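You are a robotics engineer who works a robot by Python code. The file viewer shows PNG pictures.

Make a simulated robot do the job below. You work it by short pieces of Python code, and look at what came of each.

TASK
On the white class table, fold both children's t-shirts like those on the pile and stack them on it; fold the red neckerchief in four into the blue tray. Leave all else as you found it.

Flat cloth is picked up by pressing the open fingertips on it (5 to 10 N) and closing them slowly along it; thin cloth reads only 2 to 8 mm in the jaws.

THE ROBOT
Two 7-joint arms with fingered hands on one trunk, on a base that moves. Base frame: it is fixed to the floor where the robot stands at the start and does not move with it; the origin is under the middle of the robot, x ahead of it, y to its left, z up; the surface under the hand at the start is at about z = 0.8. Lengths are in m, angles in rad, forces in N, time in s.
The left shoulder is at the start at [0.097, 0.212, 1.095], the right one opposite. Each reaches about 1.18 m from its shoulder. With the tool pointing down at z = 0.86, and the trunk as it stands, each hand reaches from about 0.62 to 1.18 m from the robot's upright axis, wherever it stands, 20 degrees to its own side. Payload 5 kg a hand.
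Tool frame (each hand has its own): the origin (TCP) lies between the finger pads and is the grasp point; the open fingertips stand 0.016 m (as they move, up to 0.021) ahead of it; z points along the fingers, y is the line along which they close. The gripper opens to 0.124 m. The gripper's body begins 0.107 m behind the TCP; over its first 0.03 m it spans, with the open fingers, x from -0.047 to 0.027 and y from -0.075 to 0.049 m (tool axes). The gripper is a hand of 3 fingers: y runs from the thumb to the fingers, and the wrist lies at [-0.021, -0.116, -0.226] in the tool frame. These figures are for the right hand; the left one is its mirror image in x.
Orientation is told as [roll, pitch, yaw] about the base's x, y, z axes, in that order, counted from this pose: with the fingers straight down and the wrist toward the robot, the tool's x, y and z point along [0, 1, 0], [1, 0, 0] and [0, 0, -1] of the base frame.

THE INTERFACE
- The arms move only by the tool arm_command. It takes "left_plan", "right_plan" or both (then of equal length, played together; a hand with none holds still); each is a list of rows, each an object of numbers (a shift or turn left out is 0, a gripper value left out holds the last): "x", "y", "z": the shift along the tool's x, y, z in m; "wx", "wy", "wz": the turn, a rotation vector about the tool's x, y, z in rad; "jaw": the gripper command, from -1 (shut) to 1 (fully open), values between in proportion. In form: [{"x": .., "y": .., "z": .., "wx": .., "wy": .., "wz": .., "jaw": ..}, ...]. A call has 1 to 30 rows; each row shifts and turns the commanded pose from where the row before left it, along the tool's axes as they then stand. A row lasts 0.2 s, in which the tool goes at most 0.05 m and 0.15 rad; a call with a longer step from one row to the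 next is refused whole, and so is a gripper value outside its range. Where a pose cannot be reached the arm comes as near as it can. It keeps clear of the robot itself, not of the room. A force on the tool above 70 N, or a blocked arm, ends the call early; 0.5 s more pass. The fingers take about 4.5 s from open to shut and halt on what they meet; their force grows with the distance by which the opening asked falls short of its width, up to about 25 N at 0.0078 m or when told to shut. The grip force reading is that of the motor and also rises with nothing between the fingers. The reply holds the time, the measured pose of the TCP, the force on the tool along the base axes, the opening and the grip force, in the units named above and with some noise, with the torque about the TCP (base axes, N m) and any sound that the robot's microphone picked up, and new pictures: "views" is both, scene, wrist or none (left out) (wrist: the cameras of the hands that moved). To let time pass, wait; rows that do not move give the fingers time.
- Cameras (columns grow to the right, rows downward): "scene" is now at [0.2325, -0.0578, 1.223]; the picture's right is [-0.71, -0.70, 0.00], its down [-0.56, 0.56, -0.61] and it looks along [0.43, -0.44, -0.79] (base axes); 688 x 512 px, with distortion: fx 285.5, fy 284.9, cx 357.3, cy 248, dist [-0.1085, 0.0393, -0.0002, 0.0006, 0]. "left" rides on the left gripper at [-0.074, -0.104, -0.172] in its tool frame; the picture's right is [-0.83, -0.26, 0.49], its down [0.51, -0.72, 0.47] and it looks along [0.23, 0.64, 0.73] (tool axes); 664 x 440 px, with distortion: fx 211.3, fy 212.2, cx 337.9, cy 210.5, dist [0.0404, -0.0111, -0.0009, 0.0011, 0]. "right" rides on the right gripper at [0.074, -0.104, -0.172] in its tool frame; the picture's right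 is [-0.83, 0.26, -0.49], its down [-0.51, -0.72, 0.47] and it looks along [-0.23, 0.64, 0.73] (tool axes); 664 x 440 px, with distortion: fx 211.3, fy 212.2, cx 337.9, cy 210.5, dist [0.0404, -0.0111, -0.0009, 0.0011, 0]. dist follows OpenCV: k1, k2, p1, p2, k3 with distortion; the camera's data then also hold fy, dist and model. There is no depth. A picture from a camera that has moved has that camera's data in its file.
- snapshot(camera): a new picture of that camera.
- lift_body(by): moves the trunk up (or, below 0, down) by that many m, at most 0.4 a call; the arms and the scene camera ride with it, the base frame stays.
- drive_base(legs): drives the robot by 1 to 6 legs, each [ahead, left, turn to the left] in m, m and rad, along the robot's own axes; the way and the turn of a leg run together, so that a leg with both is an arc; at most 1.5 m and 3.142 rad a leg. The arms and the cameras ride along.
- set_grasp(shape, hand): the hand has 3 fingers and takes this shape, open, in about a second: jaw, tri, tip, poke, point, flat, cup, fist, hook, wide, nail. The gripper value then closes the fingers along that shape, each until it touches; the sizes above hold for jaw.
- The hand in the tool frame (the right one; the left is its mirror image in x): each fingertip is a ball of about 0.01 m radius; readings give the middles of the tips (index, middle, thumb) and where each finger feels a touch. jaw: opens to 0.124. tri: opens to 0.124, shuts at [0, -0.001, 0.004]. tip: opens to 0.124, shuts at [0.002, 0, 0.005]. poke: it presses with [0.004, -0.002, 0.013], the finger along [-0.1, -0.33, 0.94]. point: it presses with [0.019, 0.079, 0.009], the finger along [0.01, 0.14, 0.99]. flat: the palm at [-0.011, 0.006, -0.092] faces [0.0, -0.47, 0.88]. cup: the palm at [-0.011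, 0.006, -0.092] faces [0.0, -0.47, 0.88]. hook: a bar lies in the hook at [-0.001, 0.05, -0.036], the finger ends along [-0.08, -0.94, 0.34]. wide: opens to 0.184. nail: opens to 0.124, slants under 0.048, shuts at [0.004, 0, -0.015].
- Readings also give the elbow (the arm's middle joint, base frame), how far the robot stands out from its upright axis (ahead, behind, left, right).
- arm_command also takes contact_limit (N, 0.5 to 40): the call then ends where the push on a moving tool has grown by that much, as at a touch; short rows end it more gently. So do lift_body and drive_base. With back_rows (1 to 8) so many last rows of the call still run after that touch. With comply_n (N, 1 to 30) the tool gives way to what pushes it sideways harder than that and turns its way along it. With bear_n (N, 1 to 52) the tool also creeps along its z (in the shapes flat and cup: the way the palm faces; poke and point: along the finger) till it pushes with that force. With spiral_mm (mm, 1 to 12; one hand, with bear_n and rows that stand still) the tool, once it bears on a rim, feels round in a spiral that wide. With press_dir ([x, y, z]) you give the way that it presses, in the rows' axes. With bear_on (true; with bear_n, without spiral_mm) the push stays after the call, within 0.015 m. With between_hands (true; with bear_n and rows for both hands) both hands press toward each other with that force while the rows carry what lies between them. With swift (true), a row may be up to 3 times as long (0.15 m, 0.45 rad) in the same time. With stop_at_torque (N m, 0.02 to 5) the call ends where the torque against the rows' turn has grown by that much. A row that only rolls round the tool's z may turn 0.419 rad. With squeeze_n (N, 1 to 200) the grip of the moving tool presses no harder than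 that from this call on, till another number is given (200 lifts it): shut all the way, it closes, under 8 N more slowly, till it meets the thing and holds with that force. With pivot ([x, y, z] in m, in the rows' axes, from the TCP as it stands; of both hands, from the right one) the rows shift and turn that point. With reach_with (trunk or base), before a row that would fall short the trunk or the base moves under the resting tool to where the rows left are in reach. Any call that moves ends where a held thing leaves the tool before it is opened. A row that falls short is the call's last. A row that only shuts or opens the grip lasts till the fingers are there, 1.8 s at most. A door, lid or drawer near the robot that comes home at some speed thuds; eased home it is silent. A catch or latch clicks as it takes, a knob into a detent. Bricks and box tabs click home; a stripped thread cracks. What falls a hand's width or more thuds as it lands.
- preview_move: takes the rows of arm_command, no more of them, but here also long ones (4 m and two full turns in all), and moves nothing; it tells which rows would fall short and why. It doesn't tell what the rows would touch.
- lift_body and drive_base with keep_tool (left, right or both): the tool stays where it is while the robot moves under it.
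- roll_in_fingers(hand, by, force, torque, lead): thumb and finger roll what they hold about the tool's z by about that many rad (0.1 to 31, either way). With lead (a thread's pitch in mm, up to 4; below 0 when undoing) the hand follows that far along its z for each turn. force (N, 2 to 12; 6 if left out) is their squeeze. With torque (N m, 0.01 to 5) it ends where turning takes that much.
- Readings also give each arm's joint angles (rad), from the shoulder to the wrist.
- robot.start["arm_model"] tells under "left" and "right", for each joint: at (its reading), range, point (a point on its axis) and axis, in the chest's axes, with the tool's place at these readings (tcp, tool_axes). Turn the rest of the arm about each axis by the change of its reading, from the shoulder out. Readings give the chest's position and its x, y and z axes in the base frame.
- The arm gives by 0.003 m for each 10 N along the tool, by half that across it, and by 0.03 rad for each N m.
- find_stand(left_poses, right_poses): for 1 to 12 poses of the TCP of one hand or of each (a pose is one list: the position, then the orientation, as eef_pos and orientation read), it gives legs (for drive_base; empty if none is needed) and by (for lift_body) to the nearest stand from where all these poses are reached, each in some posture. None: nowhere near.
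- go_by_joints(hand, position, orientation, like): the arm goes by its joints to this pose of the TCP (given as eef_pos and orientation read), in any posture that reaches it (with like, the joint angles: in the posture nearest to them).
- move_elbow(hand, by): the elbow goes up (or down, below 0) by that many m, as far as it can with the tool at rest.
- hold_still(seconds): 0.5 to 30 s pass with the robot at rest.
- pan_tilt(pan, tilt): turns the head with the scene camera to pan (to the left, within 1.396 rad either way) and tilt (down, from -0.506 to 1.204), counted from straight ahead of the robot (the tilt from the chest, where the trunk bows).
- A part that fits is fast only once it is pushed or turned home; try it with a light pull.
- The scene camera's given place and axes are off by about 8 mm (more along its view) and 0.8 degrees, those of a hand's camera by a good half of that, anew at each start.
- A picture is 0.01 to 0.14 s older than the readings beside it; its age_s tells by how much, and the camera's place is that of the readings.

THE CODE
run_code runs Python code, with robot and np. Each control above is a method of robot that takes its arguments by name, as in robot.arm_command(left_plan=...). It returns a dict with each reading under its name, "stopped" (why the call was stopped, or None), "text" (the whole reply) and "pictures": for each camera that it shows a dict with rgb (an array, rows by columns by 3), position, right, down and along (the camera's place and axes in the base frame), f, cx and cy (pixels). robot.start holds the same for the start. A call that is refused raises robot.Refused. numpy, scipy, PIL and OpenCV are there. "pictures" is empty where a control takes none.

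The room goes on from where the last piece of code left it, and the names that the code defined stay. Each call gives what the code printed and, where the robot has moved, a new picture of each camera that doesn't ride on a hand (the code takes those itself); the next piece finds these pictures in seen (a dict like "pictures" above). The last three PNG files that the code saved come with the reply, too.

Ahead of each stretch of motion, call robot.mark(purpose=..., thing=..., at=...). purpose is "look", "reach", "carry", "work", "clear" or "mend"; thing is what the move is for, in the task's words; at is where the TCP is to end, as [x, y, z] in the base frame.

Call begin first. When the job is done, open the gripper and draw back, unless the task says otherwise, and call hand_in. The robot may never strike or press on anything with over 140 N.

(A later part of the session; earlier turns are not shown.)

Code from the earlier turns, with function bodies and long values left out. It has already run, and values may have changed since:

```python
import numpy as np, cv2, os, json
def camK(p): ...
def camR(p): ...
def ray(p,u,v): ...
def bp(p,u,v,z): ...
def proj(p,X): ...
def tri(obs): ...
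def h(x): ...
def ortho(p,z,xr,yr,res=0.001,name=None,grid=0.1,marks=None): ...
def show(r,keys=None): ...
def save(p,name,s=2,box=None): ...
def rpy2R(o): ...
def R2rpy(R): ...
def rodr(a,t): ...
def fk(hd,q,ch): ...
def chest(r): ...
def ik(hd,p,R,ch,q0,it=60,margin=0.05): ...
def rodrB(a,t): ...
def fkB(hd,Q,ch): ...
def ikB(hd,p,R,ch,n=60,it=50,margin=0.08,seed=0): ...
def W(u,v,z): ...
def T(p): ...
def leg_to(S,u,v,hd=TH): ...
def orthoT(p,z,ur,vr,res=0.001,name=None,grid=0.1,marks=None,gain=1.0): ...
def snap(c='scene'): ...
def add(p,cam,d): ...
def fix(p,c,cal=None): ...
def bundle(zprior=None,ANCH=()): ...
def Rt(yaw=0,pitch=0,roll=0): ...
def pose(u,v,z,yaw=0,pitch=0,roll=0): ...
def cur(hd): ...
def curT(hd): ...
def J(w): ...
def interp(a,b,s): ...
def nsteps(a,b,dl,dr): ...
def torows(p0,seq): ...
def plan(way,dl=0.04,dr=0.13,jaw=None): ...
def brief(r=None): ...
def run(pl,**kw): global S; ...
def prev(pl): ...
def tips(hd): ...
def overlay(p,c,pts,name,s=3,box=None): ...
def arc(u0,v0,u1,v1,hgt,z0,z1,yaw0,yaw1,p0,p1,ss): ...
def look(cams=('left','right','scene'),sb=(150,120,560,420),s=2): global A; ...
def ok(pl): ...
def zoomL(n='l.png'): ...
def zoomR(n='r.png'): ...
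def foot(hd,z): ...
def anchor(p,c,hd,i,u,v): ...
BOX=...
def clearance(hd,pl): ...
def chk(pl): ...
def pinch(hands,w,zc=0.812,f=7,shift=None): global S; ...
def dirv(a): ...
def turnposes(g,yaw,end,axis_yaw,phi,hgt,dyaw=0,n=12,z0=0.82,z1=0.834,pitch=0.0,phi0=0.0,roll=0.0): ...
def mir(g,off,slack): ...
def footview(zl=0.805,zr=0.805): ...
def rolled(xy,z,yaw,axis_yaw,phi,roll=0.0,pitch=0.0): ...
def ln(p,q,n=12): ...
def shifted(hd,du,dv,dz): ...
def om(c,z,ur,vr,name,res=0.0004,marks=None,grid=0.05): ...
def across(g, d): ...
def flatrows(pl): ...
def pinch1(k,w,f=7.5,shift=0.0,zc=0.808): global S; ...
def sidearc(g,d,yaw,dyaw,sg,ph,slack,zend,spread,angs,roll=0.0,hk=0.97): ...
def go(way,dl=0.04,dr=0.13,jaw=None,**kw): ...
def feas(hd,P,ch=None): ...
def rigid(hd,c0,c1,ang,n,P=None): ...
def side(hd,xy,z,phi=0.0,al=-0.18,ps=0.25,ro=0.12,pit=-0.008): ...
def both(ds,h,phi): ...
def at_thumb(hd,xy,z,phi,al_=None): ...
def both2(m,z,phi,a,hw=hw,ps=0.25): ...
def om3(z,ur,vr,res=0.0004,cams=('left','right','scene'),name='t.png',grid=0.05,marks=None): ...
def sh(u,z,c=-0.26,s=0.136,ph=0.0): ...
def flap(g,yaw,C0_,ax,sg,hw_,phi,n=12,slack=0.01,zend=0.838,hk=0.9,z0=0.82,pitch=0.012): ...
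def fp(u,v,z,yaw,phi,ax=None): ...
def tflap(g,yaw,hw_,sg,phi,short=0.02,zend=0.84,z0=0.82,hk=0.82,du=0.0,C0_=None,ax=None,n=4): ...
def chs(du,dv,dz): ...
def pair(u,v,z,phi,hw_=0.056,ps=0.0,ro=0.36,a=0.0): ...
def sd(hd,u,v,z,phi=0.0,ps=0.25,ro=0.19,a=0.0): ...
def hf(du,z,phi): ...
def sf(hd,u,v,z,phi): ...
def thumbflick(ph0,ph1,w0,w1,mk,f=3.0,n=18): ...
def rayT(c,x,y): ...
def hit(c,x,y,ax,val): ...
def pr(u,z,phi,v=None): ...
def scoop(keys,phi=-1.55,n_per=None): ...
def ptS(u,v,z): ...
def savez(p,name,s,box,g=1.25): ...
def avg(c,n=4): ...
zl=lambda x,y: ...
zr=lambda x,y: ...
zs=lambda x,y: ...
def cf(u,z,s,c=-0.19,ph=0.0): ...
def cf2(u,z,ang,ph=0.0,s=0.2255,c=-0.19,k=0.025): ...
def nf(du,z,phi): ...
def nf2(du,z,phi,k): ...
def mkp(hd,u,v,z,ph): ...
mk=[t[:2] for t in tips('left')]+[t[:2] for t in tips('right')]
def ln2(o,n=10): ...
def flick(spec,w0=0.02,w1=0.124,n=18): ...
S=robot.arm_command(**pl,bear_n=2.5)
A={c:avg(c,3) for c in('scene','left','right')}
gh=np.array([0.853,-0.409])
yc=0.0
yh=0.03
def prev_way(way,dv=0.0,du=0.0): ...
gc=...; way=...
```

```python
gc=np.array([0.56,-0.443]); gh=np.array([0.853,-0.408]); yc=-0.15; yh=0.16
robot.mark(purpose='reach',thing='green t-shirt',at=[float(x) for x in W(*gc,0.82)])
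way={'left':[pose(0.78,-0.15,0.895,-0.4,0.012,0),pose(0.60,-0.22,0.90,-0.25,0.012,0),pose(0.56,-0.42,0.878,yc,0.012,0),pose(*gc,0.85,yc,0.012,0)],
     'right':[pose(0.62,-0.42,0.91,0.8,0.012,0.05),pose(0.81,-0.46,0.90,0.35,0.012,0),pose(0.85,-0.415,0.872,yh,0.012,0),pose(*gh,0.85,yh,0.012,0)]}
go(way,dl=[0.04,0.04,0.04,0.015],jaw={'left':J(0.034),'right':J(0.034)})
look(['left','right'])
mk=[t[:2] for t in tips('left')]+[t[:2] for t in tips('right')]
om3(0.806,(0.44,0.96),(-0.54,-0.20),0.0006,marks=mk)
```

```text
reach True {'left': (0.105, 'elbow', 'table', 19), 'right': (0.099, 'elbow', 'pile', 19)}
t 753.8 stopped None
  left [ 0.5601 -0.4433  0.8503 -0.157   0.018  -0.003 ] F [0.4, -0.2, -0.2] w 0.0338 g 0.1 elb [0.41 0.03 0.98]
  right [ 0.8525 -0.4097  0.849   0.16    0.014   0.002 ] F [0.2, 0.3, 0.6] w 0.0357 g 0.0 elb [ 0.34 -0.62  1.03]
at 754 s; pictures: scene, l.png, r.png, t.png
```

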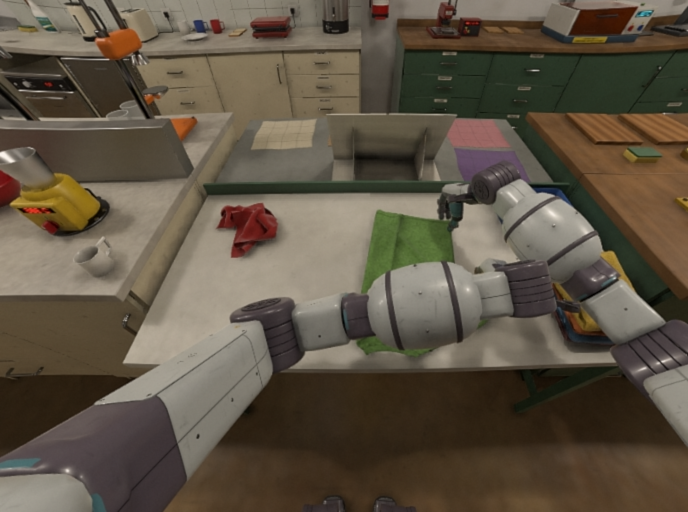

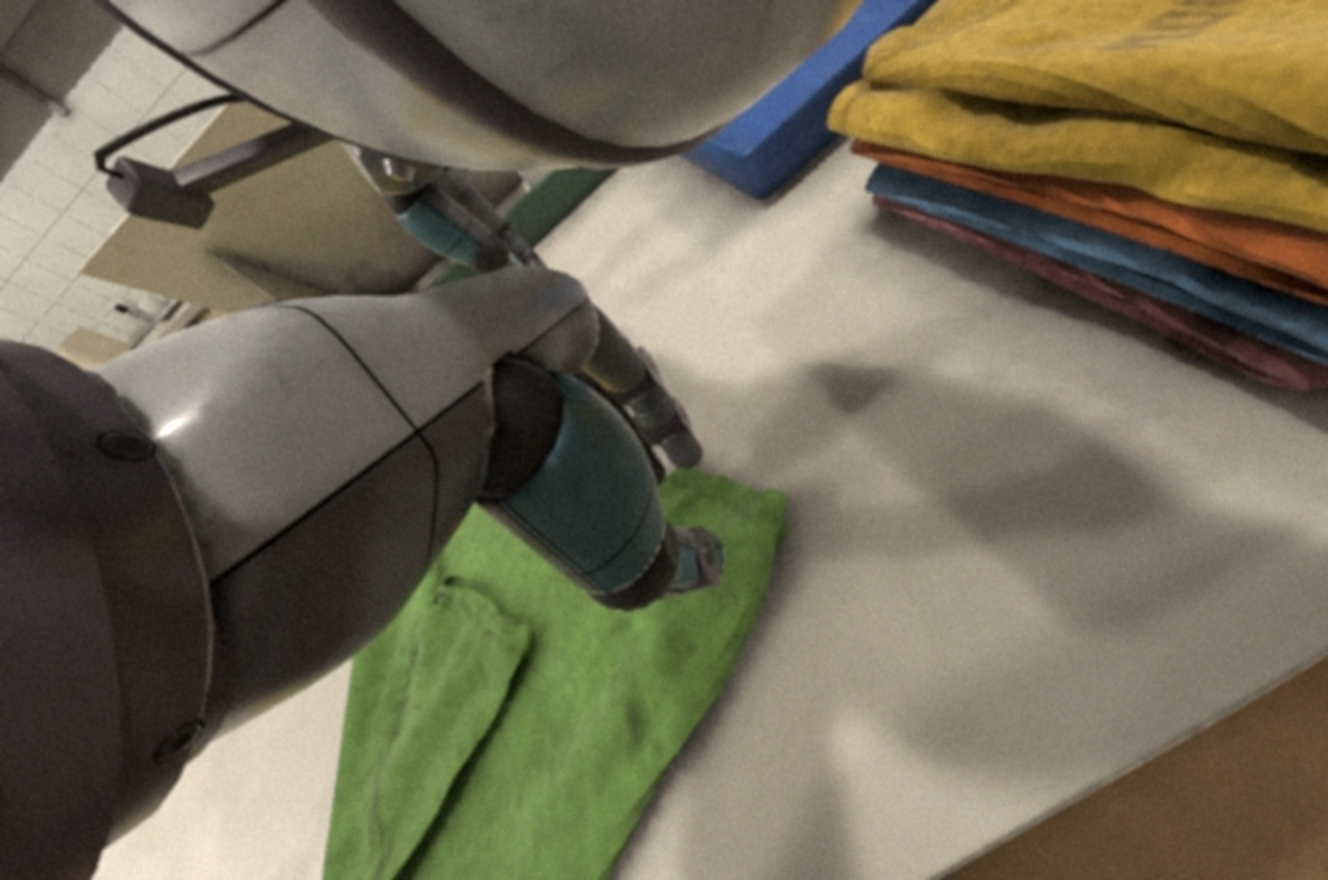

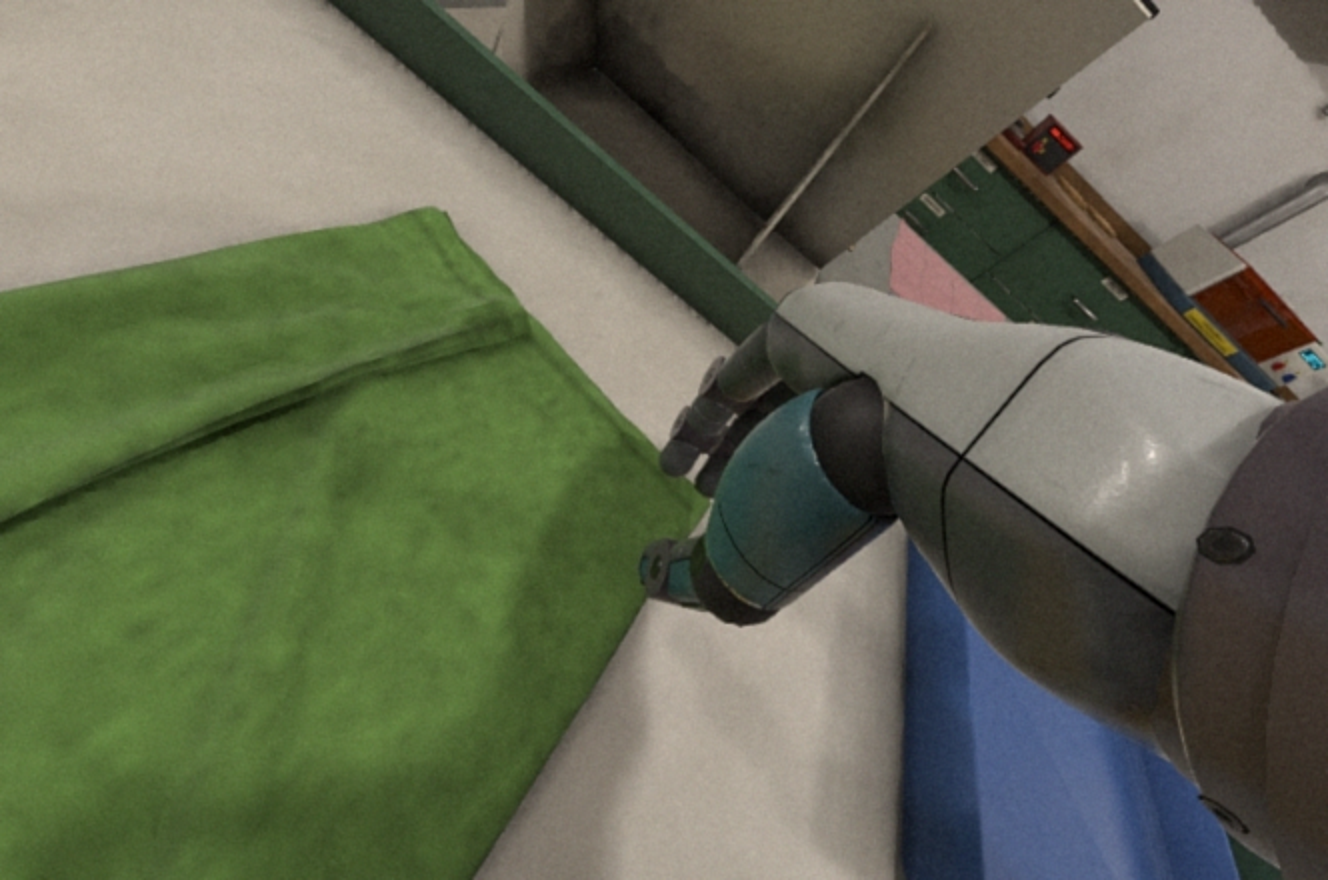

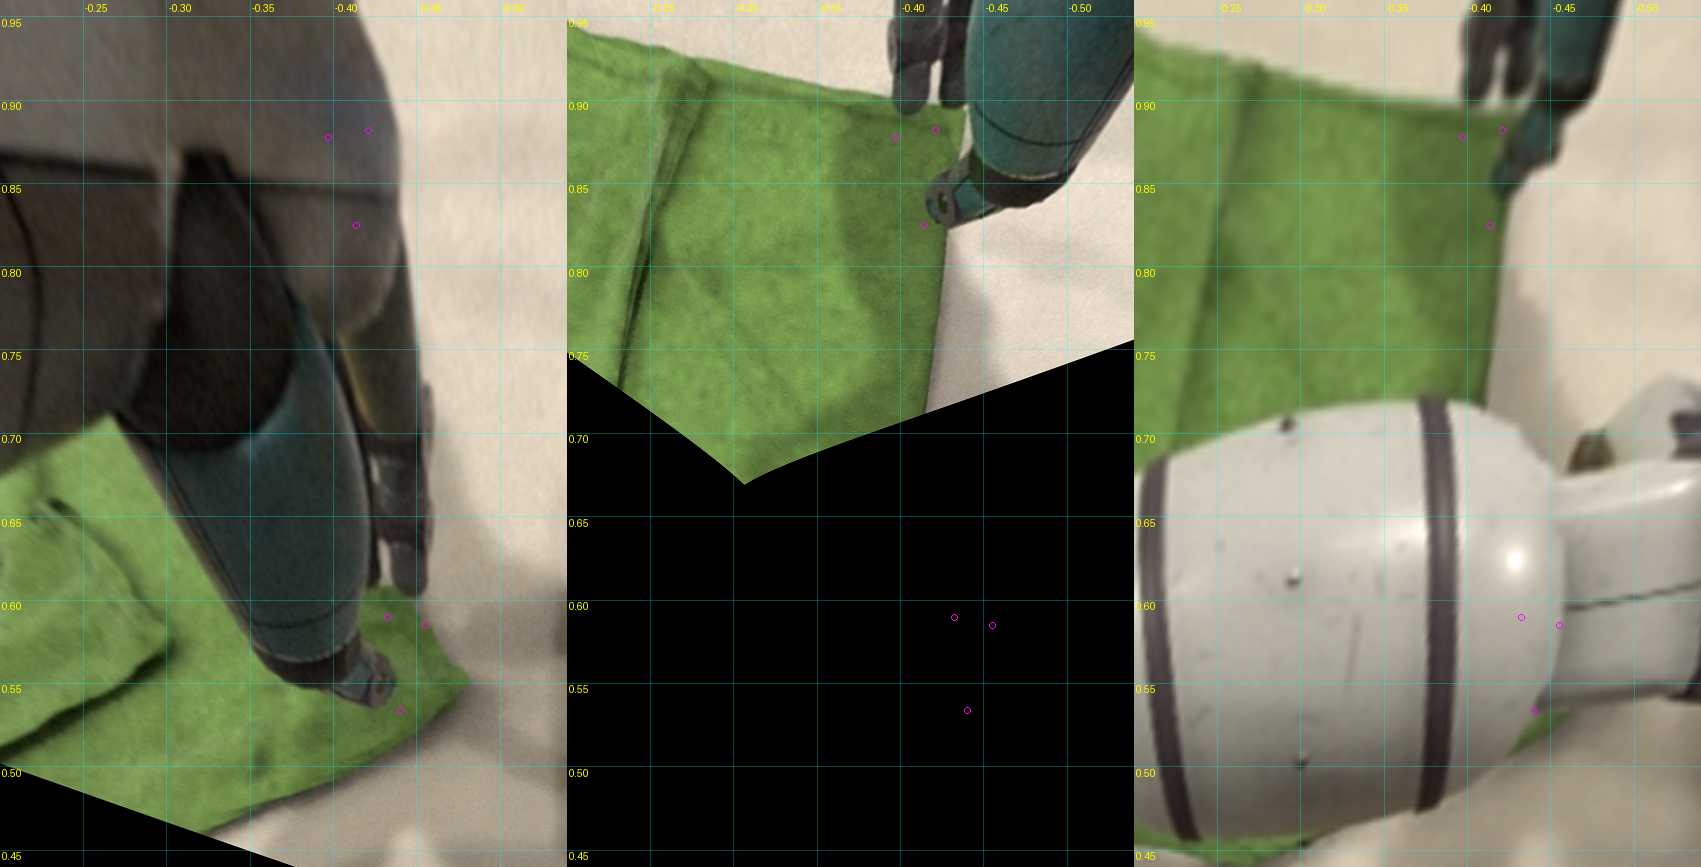

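```python
go({'left':[pose(0.553,-0.442,0.829,yc,0.012,0)],'right':[pose(0.858,-0.411,0.831,yh,0.012,0)]},dl=0.012)
pinch(['left','right'],0.034,zc=0.812,f=7)
gc2=curT('left')[:2]; gh2=curT('right')[:2]
aL=tflap(gc2,yc,0.107,-1,1.08,short=0.0,zend=0.847,du=0.014); aR=tflap(gh2,yh,0.103,-1,0.95,short=0.0,zend=0.832,hk=0.95)
print([T(p[0]).round(3) for p in aL[-2:]],[T(p[0]).round(3) for p in aR[-2:]])
robot.mark(purpose='work',thing='green t-shirt',at=[float(x) for x in aL[-1][0]])
go({'left':aL[:7],'right':aR[:7]},dl=0.022,dr=0.11)
look(['left','right'])
om3(0.81,(0.42,0.96),(-0.44,-0.10),0.0006,marks=ln2(-0.102))
```

```text
reach True {'left': (0.097, 'elbow', 'table', 1), 'right': (0.095, 'elbow', 'pile', 1)}
t 754.7 stopped None
  left [ 0.553  -0.4409  0.8287 -0.149   0.008  -0.002 ] F [0.4, 0.0, -0.1] w 0.0338 g 0.0 elb [0.4  0.03 0.97]
  right [ 0.8574 -0.4098  0.831   0.16    0.014   0.002 ] F [0.5, 0.0, 0.1] w 0.0357 g 0.2 elb [ 0.34 -0.62  1.03]
t 756.0 stopped stopped in row 4 (right hand): the force on the tool changed by as much as was asked; the commanded pose now lies on the row's line, as far along as the tool got
  left [ 0.5524 -0.4411  0.8203 -0.149   0.008  -0.002 ] F [0.4, -0.1, -0.5] w 0.0338 g 0.1 elb [0.4  0.03 0.97]
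  right [ 0.8575 -0.4101  0.8216  0.16    0.012   0.002 ] F [0.1, 0.4, 1.7] w 0.0357 g 0.0 elb [ 0.34 -0.62  1.02]
t 760.9 stopped None
  left [ 0.5524 -0.4417  0.8175 -0.149   0.008  -0.003 ] F [0.0, 0.5, 6.0] w 0.0 g 24.8 elb [0.4  0.03 0.97]
  right [ 0.857  -0.4098  0.8209  0.158   0.012   0.002 ] F [-0.1, 0.7, 8.8] w 0.0 g 25.2 elb [ 0.34 -0.62  1.02]
[array([ 0.59 , -0.247,  0.864]), array([ 0.592, -0.225,  0.847])] [array([ 0.867, -0.327,  0.841]), array([ 0.868, -0.318,  0.832])]
reach True {'left': (0.074, 'fore', 'table', 14), 'right': (0.074, 'palm', 'table', 14)}
t 764.5 stopped None
  left [ 0.5888 -0.2475  0.8616 -0.143  -0.021  -1.01  ] F [0.8, -0.6, -0.1] w 0.0 g 25.1 elb [0.25 0.34 0.96]
  right [ 0.8674 -0.3275  0.8358  0.047   0.222  -0.88  ] F [0.2, 0.4, 0.1] w 0.0 g 24.8 elb [ 0.45 -0.47  1.05]
at 765 s; pictures: scene, l.png, r.png, t.png
```

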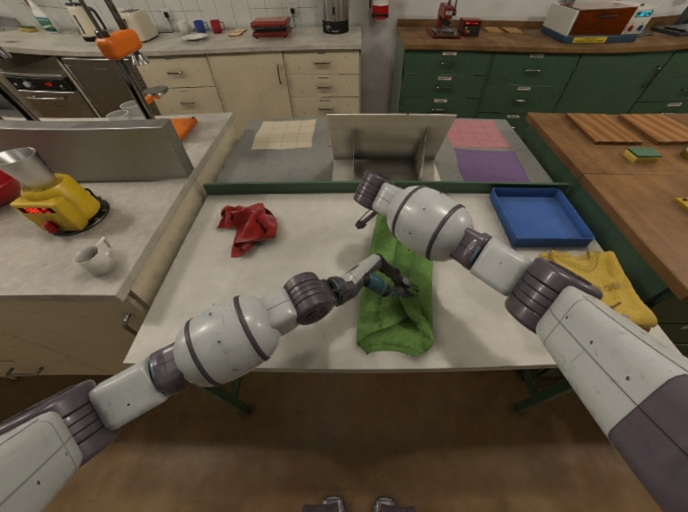

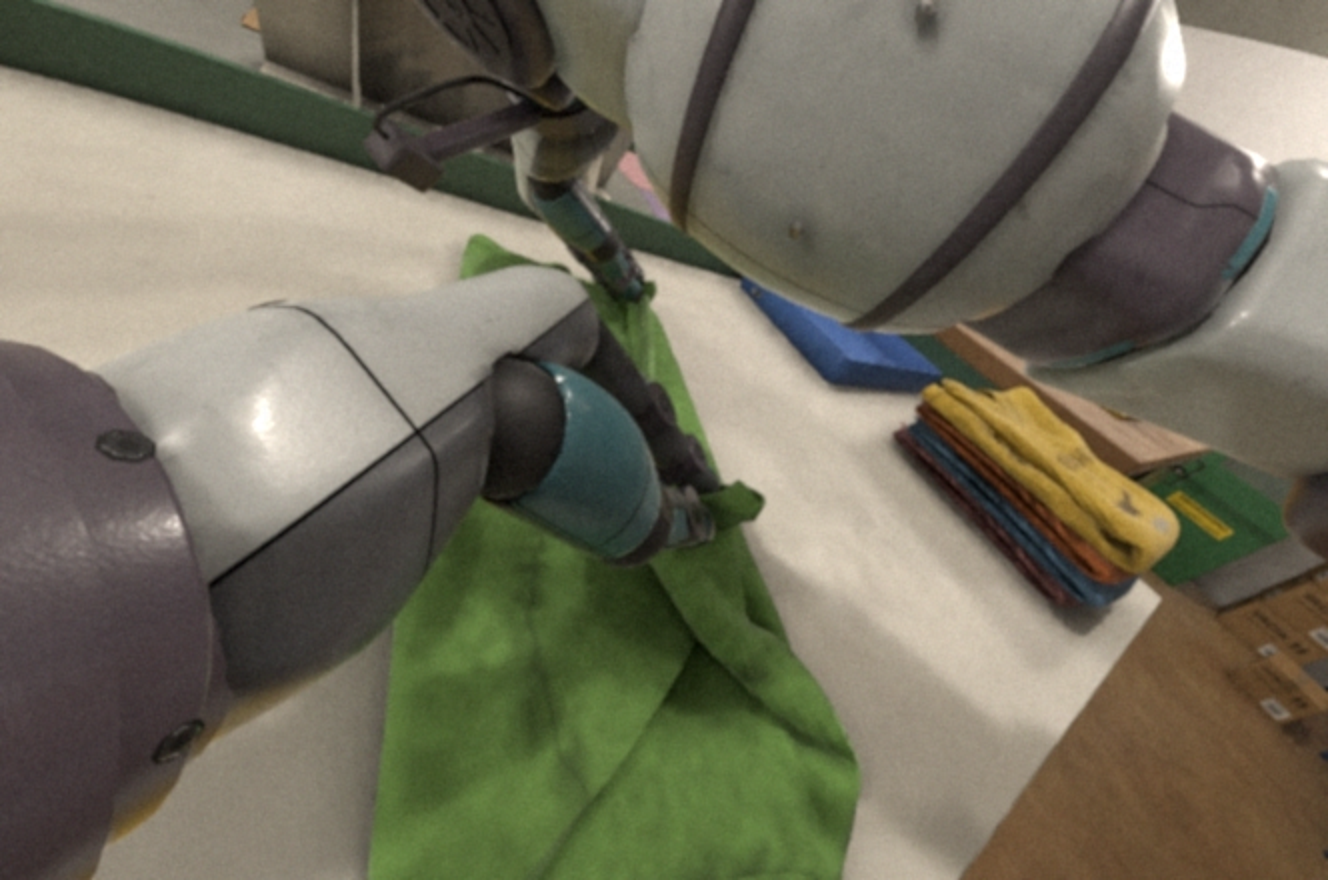

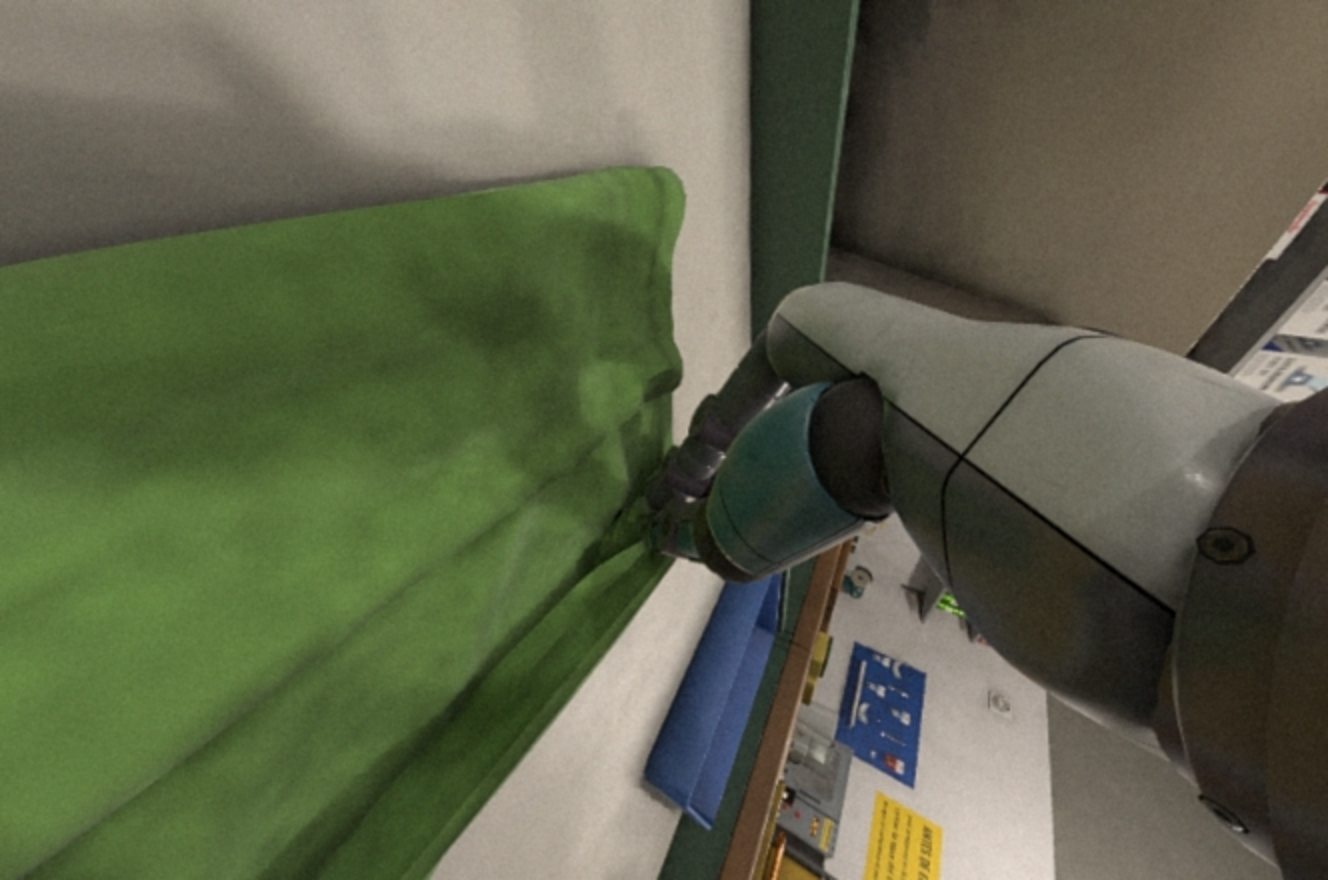

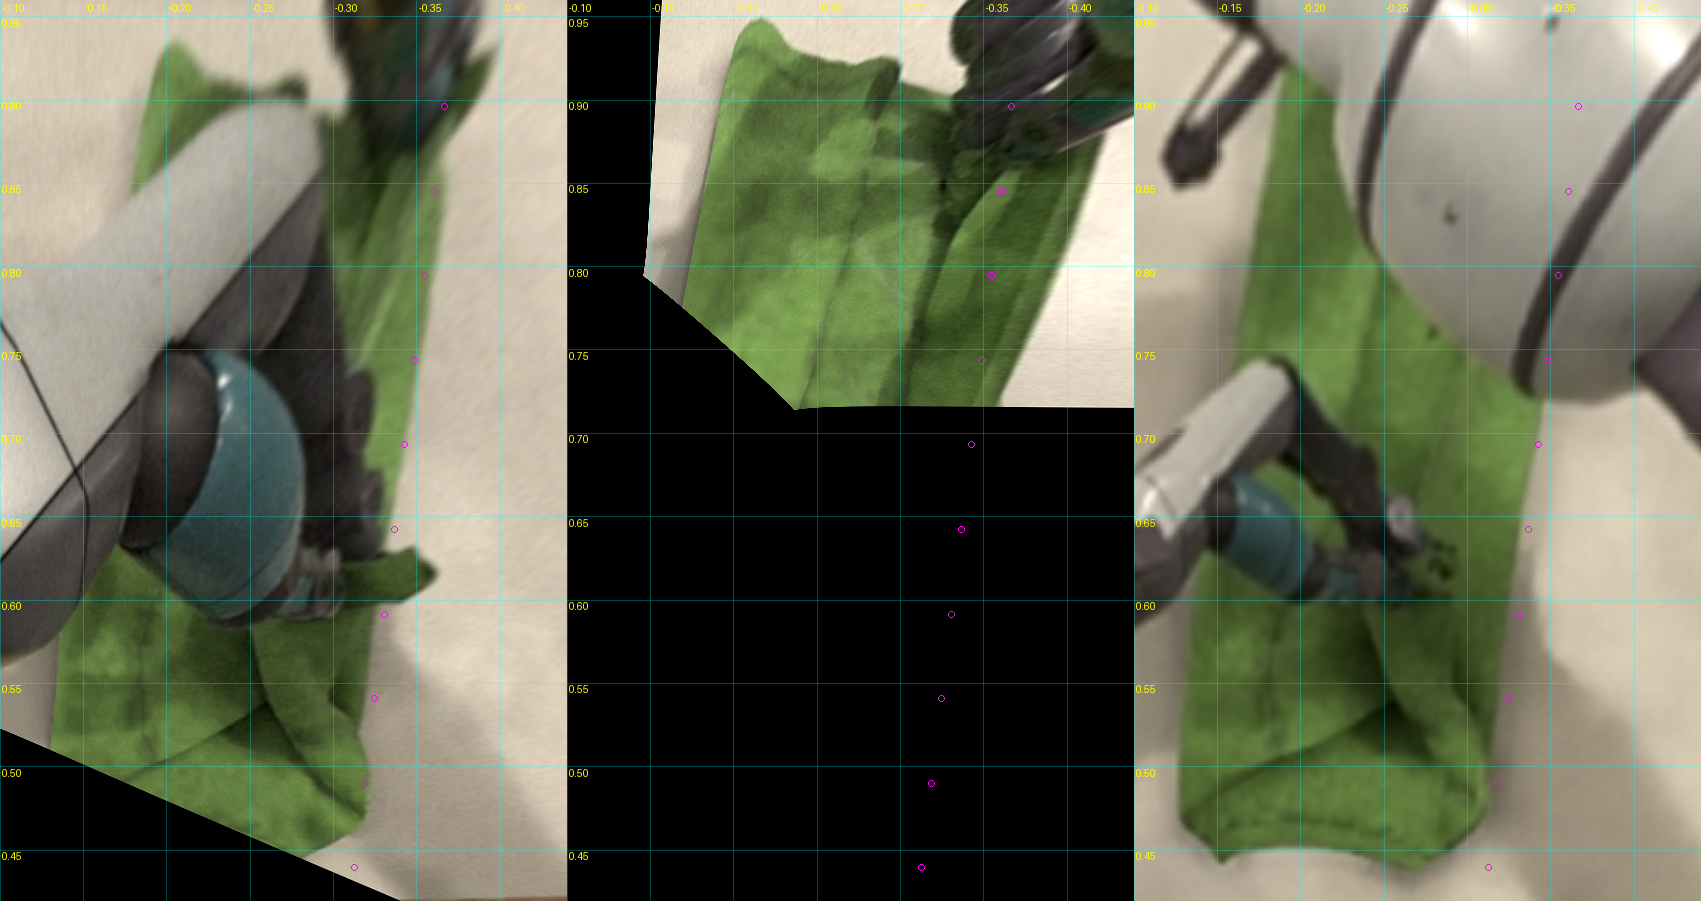

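```python
go({'left':[fp(0.587,-0.238,0.846,yc,-1.1)],'right':[fp(0.868,-0.322,0.831,yh,-0.95)]},dl=0.01,dr=0.1)
robot.mark(purpose='clear',thing='green t-shirt',at=[float(x) for x in W(0.58,-0.26,0.9)])
S=robot.arm_command(left_plan=[{'jaw':J(0.04)}]*2,right_plan=[{'jaw':J(0.04)}]*2); brief()
assert min(S['left_gripper_width'],S['right_gripper_width'])>0.03
go({'left':[fp(0.586,-0.214,0.852,yc,-1.05),fp(0.585,-0.204,0.884,yc,-0.75),fp(0.575,-0.24,0.902,-0.35,-0.3)],
    'right':[fp(0.872,-0.303,0.841,yh,-0.9),fp(0.872,-0.295,0.873,yh,-0.6),fp(0.845,-0.335,0.892,0.3,-0.15)]},dl=0.018,dr=0.13)
A={c:avg(c,3) for c in('scene','left','right')}
save(A['left'],'l.png'); save(A['right'],'r.png')
om3(0.812,(0.42,0.96),(-0.44,-0.10),0.0006,marks=ln2(-0.102))
```

```text
reach True {'left': (0.053, 'palm', 'table', 1), 'right': (0.059, 'palm', 'table', 1)}
t 765.5 stopped None
  left [ 0.5879 -0.2366  0.8454 -0.141  -0.021  -1.101 ] F [0.8, -0.9, -0.3] w 0.0 g 25.4 elb [0.25 0.35 0.96]
  right [ 0.8675 -0.3216  0.8308  0.035   0.232  -0.936 ] F [0.3, 0.5, 0.0] w 0.0 g 25.3 elb [ 0.46 -0.45  1.05]
t 766.9 stopped None
  left [ 0.5877 -0.2368  0.8456 -0.142  -0.019  -1.099 ] F [0.5, -0.5, -0.2] w 0.0384 g 0.0 elb [0.25 0.35 0.96]
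  right [ 0.8673 -0.3217  0.8309  0.035   0.232  -0.934 ] F [0.6, 0.3, 0.6] w 0.0403 g 0.1 elb [ 0.46 -0.45  1.05]
reach True {'left': (0.058, 'palm', 'table', 0), 'right': (0.066, 'palm', 'table', 0)}
t 770.3 stopped None
  left [ 0.5742 -0.24    0.9024 -0.341  -0.061  -0.293 ] F [0.6, -0.1, -0.2] w 0.0384 g 0.0 elb [0.36 0.3  1.01]
  right [ 0.8456 -0.3355  0.8921  0.295   0.077  -0.139 ] F [0.5, 0.2, 0.2] w 0.0403 g 0.0 elb [ 0.38 -0.58  1.04]
at 770 s; pictures: scene, l.png, r.png, t.png
```

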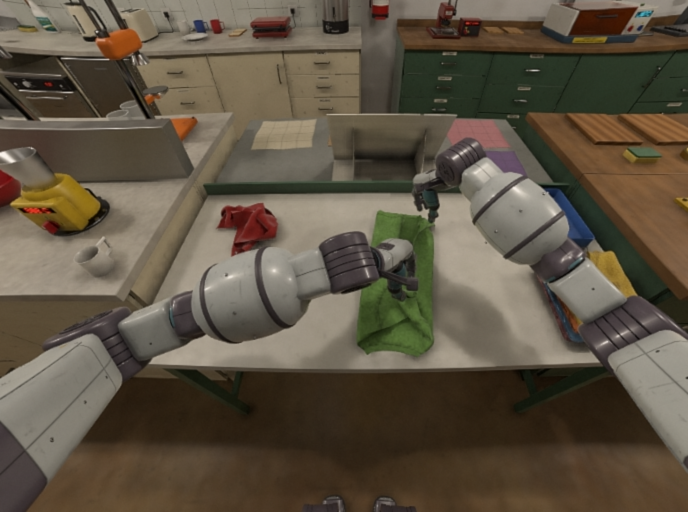

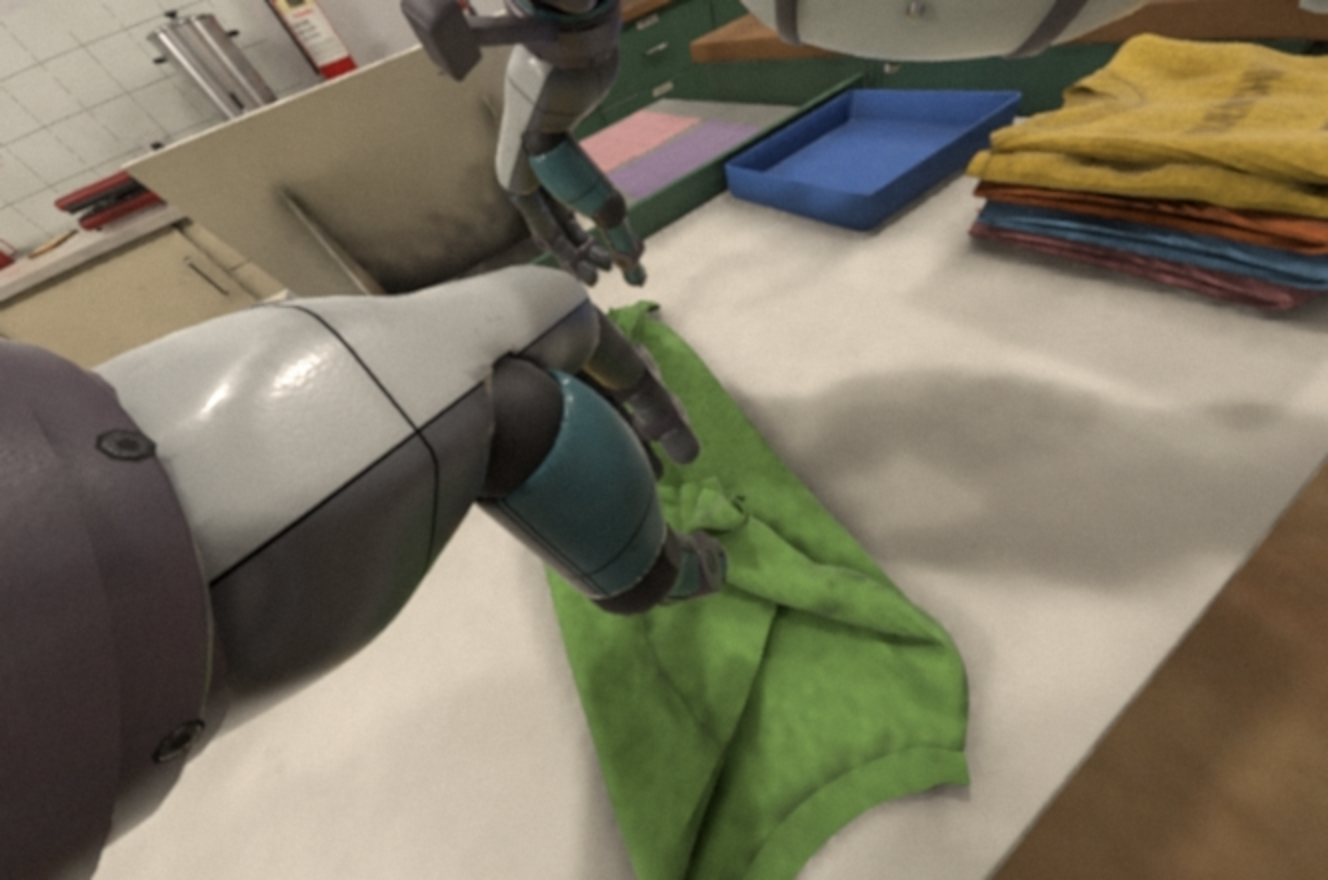

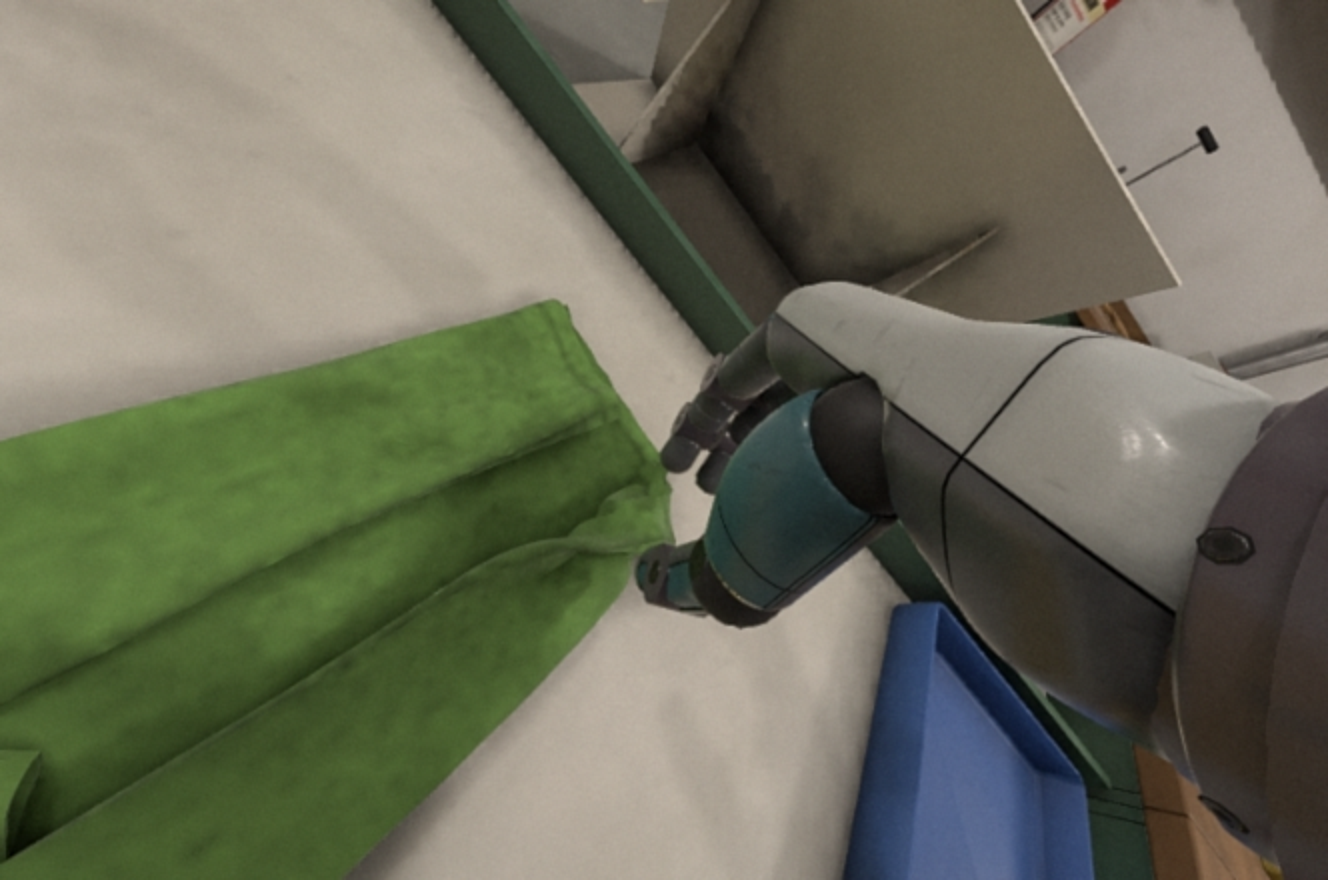

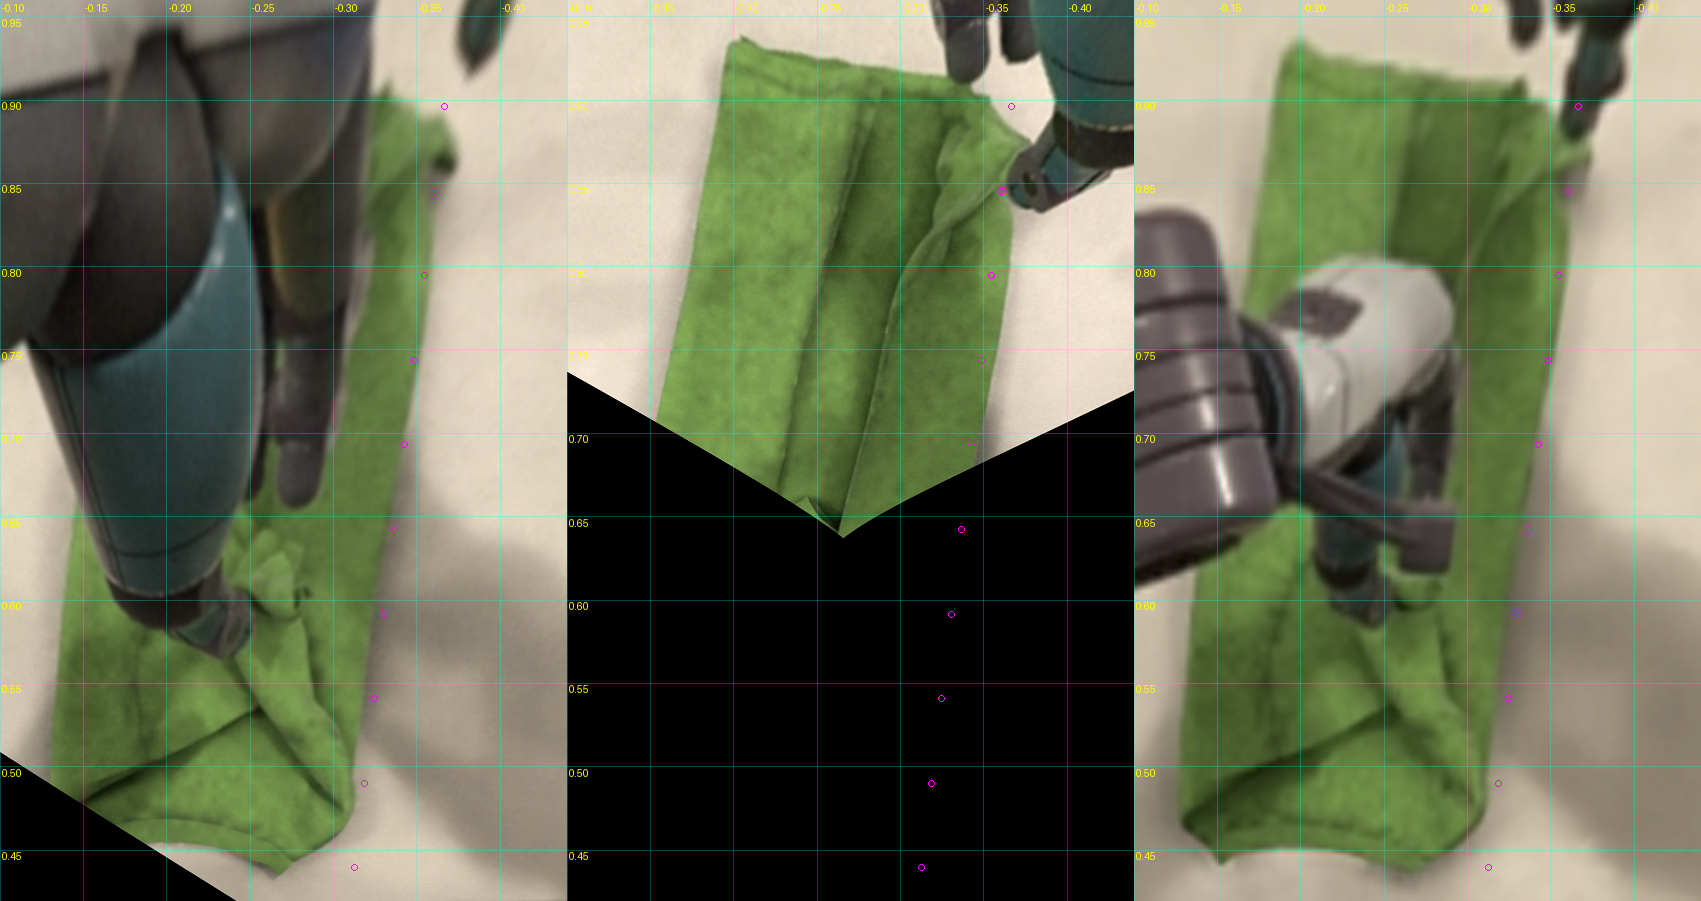

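```python
yl=-1.6; yr=1.1
gl=np.array([0.607,-0.316])-0.016*dirv(yl)
F0=np.array([0.808,-0.346]); F1=np.array([0.905,-0.291]); gr=F0-0.025*dirv(yr)
robot.mark(purpose='work',thing='green t-shirt',at=[float(x) for x in W(0.605,-0.245,0.825)])
way={'left':[pose(gl[0],gl[1]+0.003,0.878,yl,0.05,0),pose(*gl,0.842,yl,0.05,0)],'right':[pose(*gr,0.875,yr,0.08,0),pose(*gr,0.842,yr,0.08,0)]}
print(prev_way({'left':way['left']+[pose(0.605,-0.245,0.825,yl,0.02,0),pose(0.515,-0.245,0.825,yl+0.118,0.02,0)],'right':way['right']+[pose(*(F1-0.025*dirv(yr)),0.825,yr,0.08,0),pose(0.80,-0.27,0.825,yr+0.118,0.08,0)]}))
go(way,dl=[0.035,0.015],dr=0.14,jaw={'left':J(0.013),'right':J(0.03)})
run(plan({'left':[shifted('left',0,0,-0.024)]},dl=0.004),contact_limit=2.5)
pl=flick({'left':('fingers',yl,0.05,0.012)},w0=0.013)
S=robot.arm_command(**pl,bear_n=3); brief(); print(tips('left'))
look(['left','right'])
om3(0.812,(0.42,0.96),(-0.44,-0.10),0.0006,marks=[t[:2] for t in tips('right')])
```

```text
every row is in reach
reach True {'left': (0.121, 'palm', 'table', 12), 'right': (0.088, 'elbow', 'pile', 0)}
t 774.0 stopped None
  left [ 0.6075 -0.3001  0.8419 -1.601   0.047   0.002 ] F [0.7, -0.1, -0.3] w 0.0118 g 0.1 elb [0.48 0.22 1.11]
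  right [ 0.7973 -0.3686  0.8423  1.104   0.08    0.    ] F [0.6, 0.2, 0.5] w 0.0308 g 0.0 elb [ 0.36 -0.62  1.05]
t 776.0 stopped stopped in row 6 (left hand): the force on the tool changed by as much as was asked; the commanded pose now lies on the row's line, as far along as the tool got
  left [ 0.6077 -0.3003  0.8201 -1.601   0.047   0.002 ] F [0.7, -0.5, 1.8] w 0.0125 g 0.1 elb [0.48 0.22 1.09]
  right [ 0.7971 -0.3687  0.842   1.104   0.08    0.    ] F [0.5, 0.4, 0.6] w 0.0308 g 0.0 elb [ 0.36 -0.62  1.05]
t 781.1 stopped None
  left [ 0.6091 -0.2446  0.8186 -1.6     0.012   0.004 ] F [0.6, -0.3, 1.7] w 0.1216 g 0.0 elb [0.45 0.27 1.09]
  right [ 0.797  -0.3686  0.8423  1.104   0.08    0.    ] F [0.5, 0.4, 0.4] w 0.0308 g 0.0 elb [ 0.36 -0.62  1.05]
[[ 0.597  -0.3159  0.8146]
 [ 0.6225 -0.3187  0.8142]
 [ 0.612  -0.1721  0.8171]]
at 781 s; pictures: scene, l.png, r.png, t.png
```

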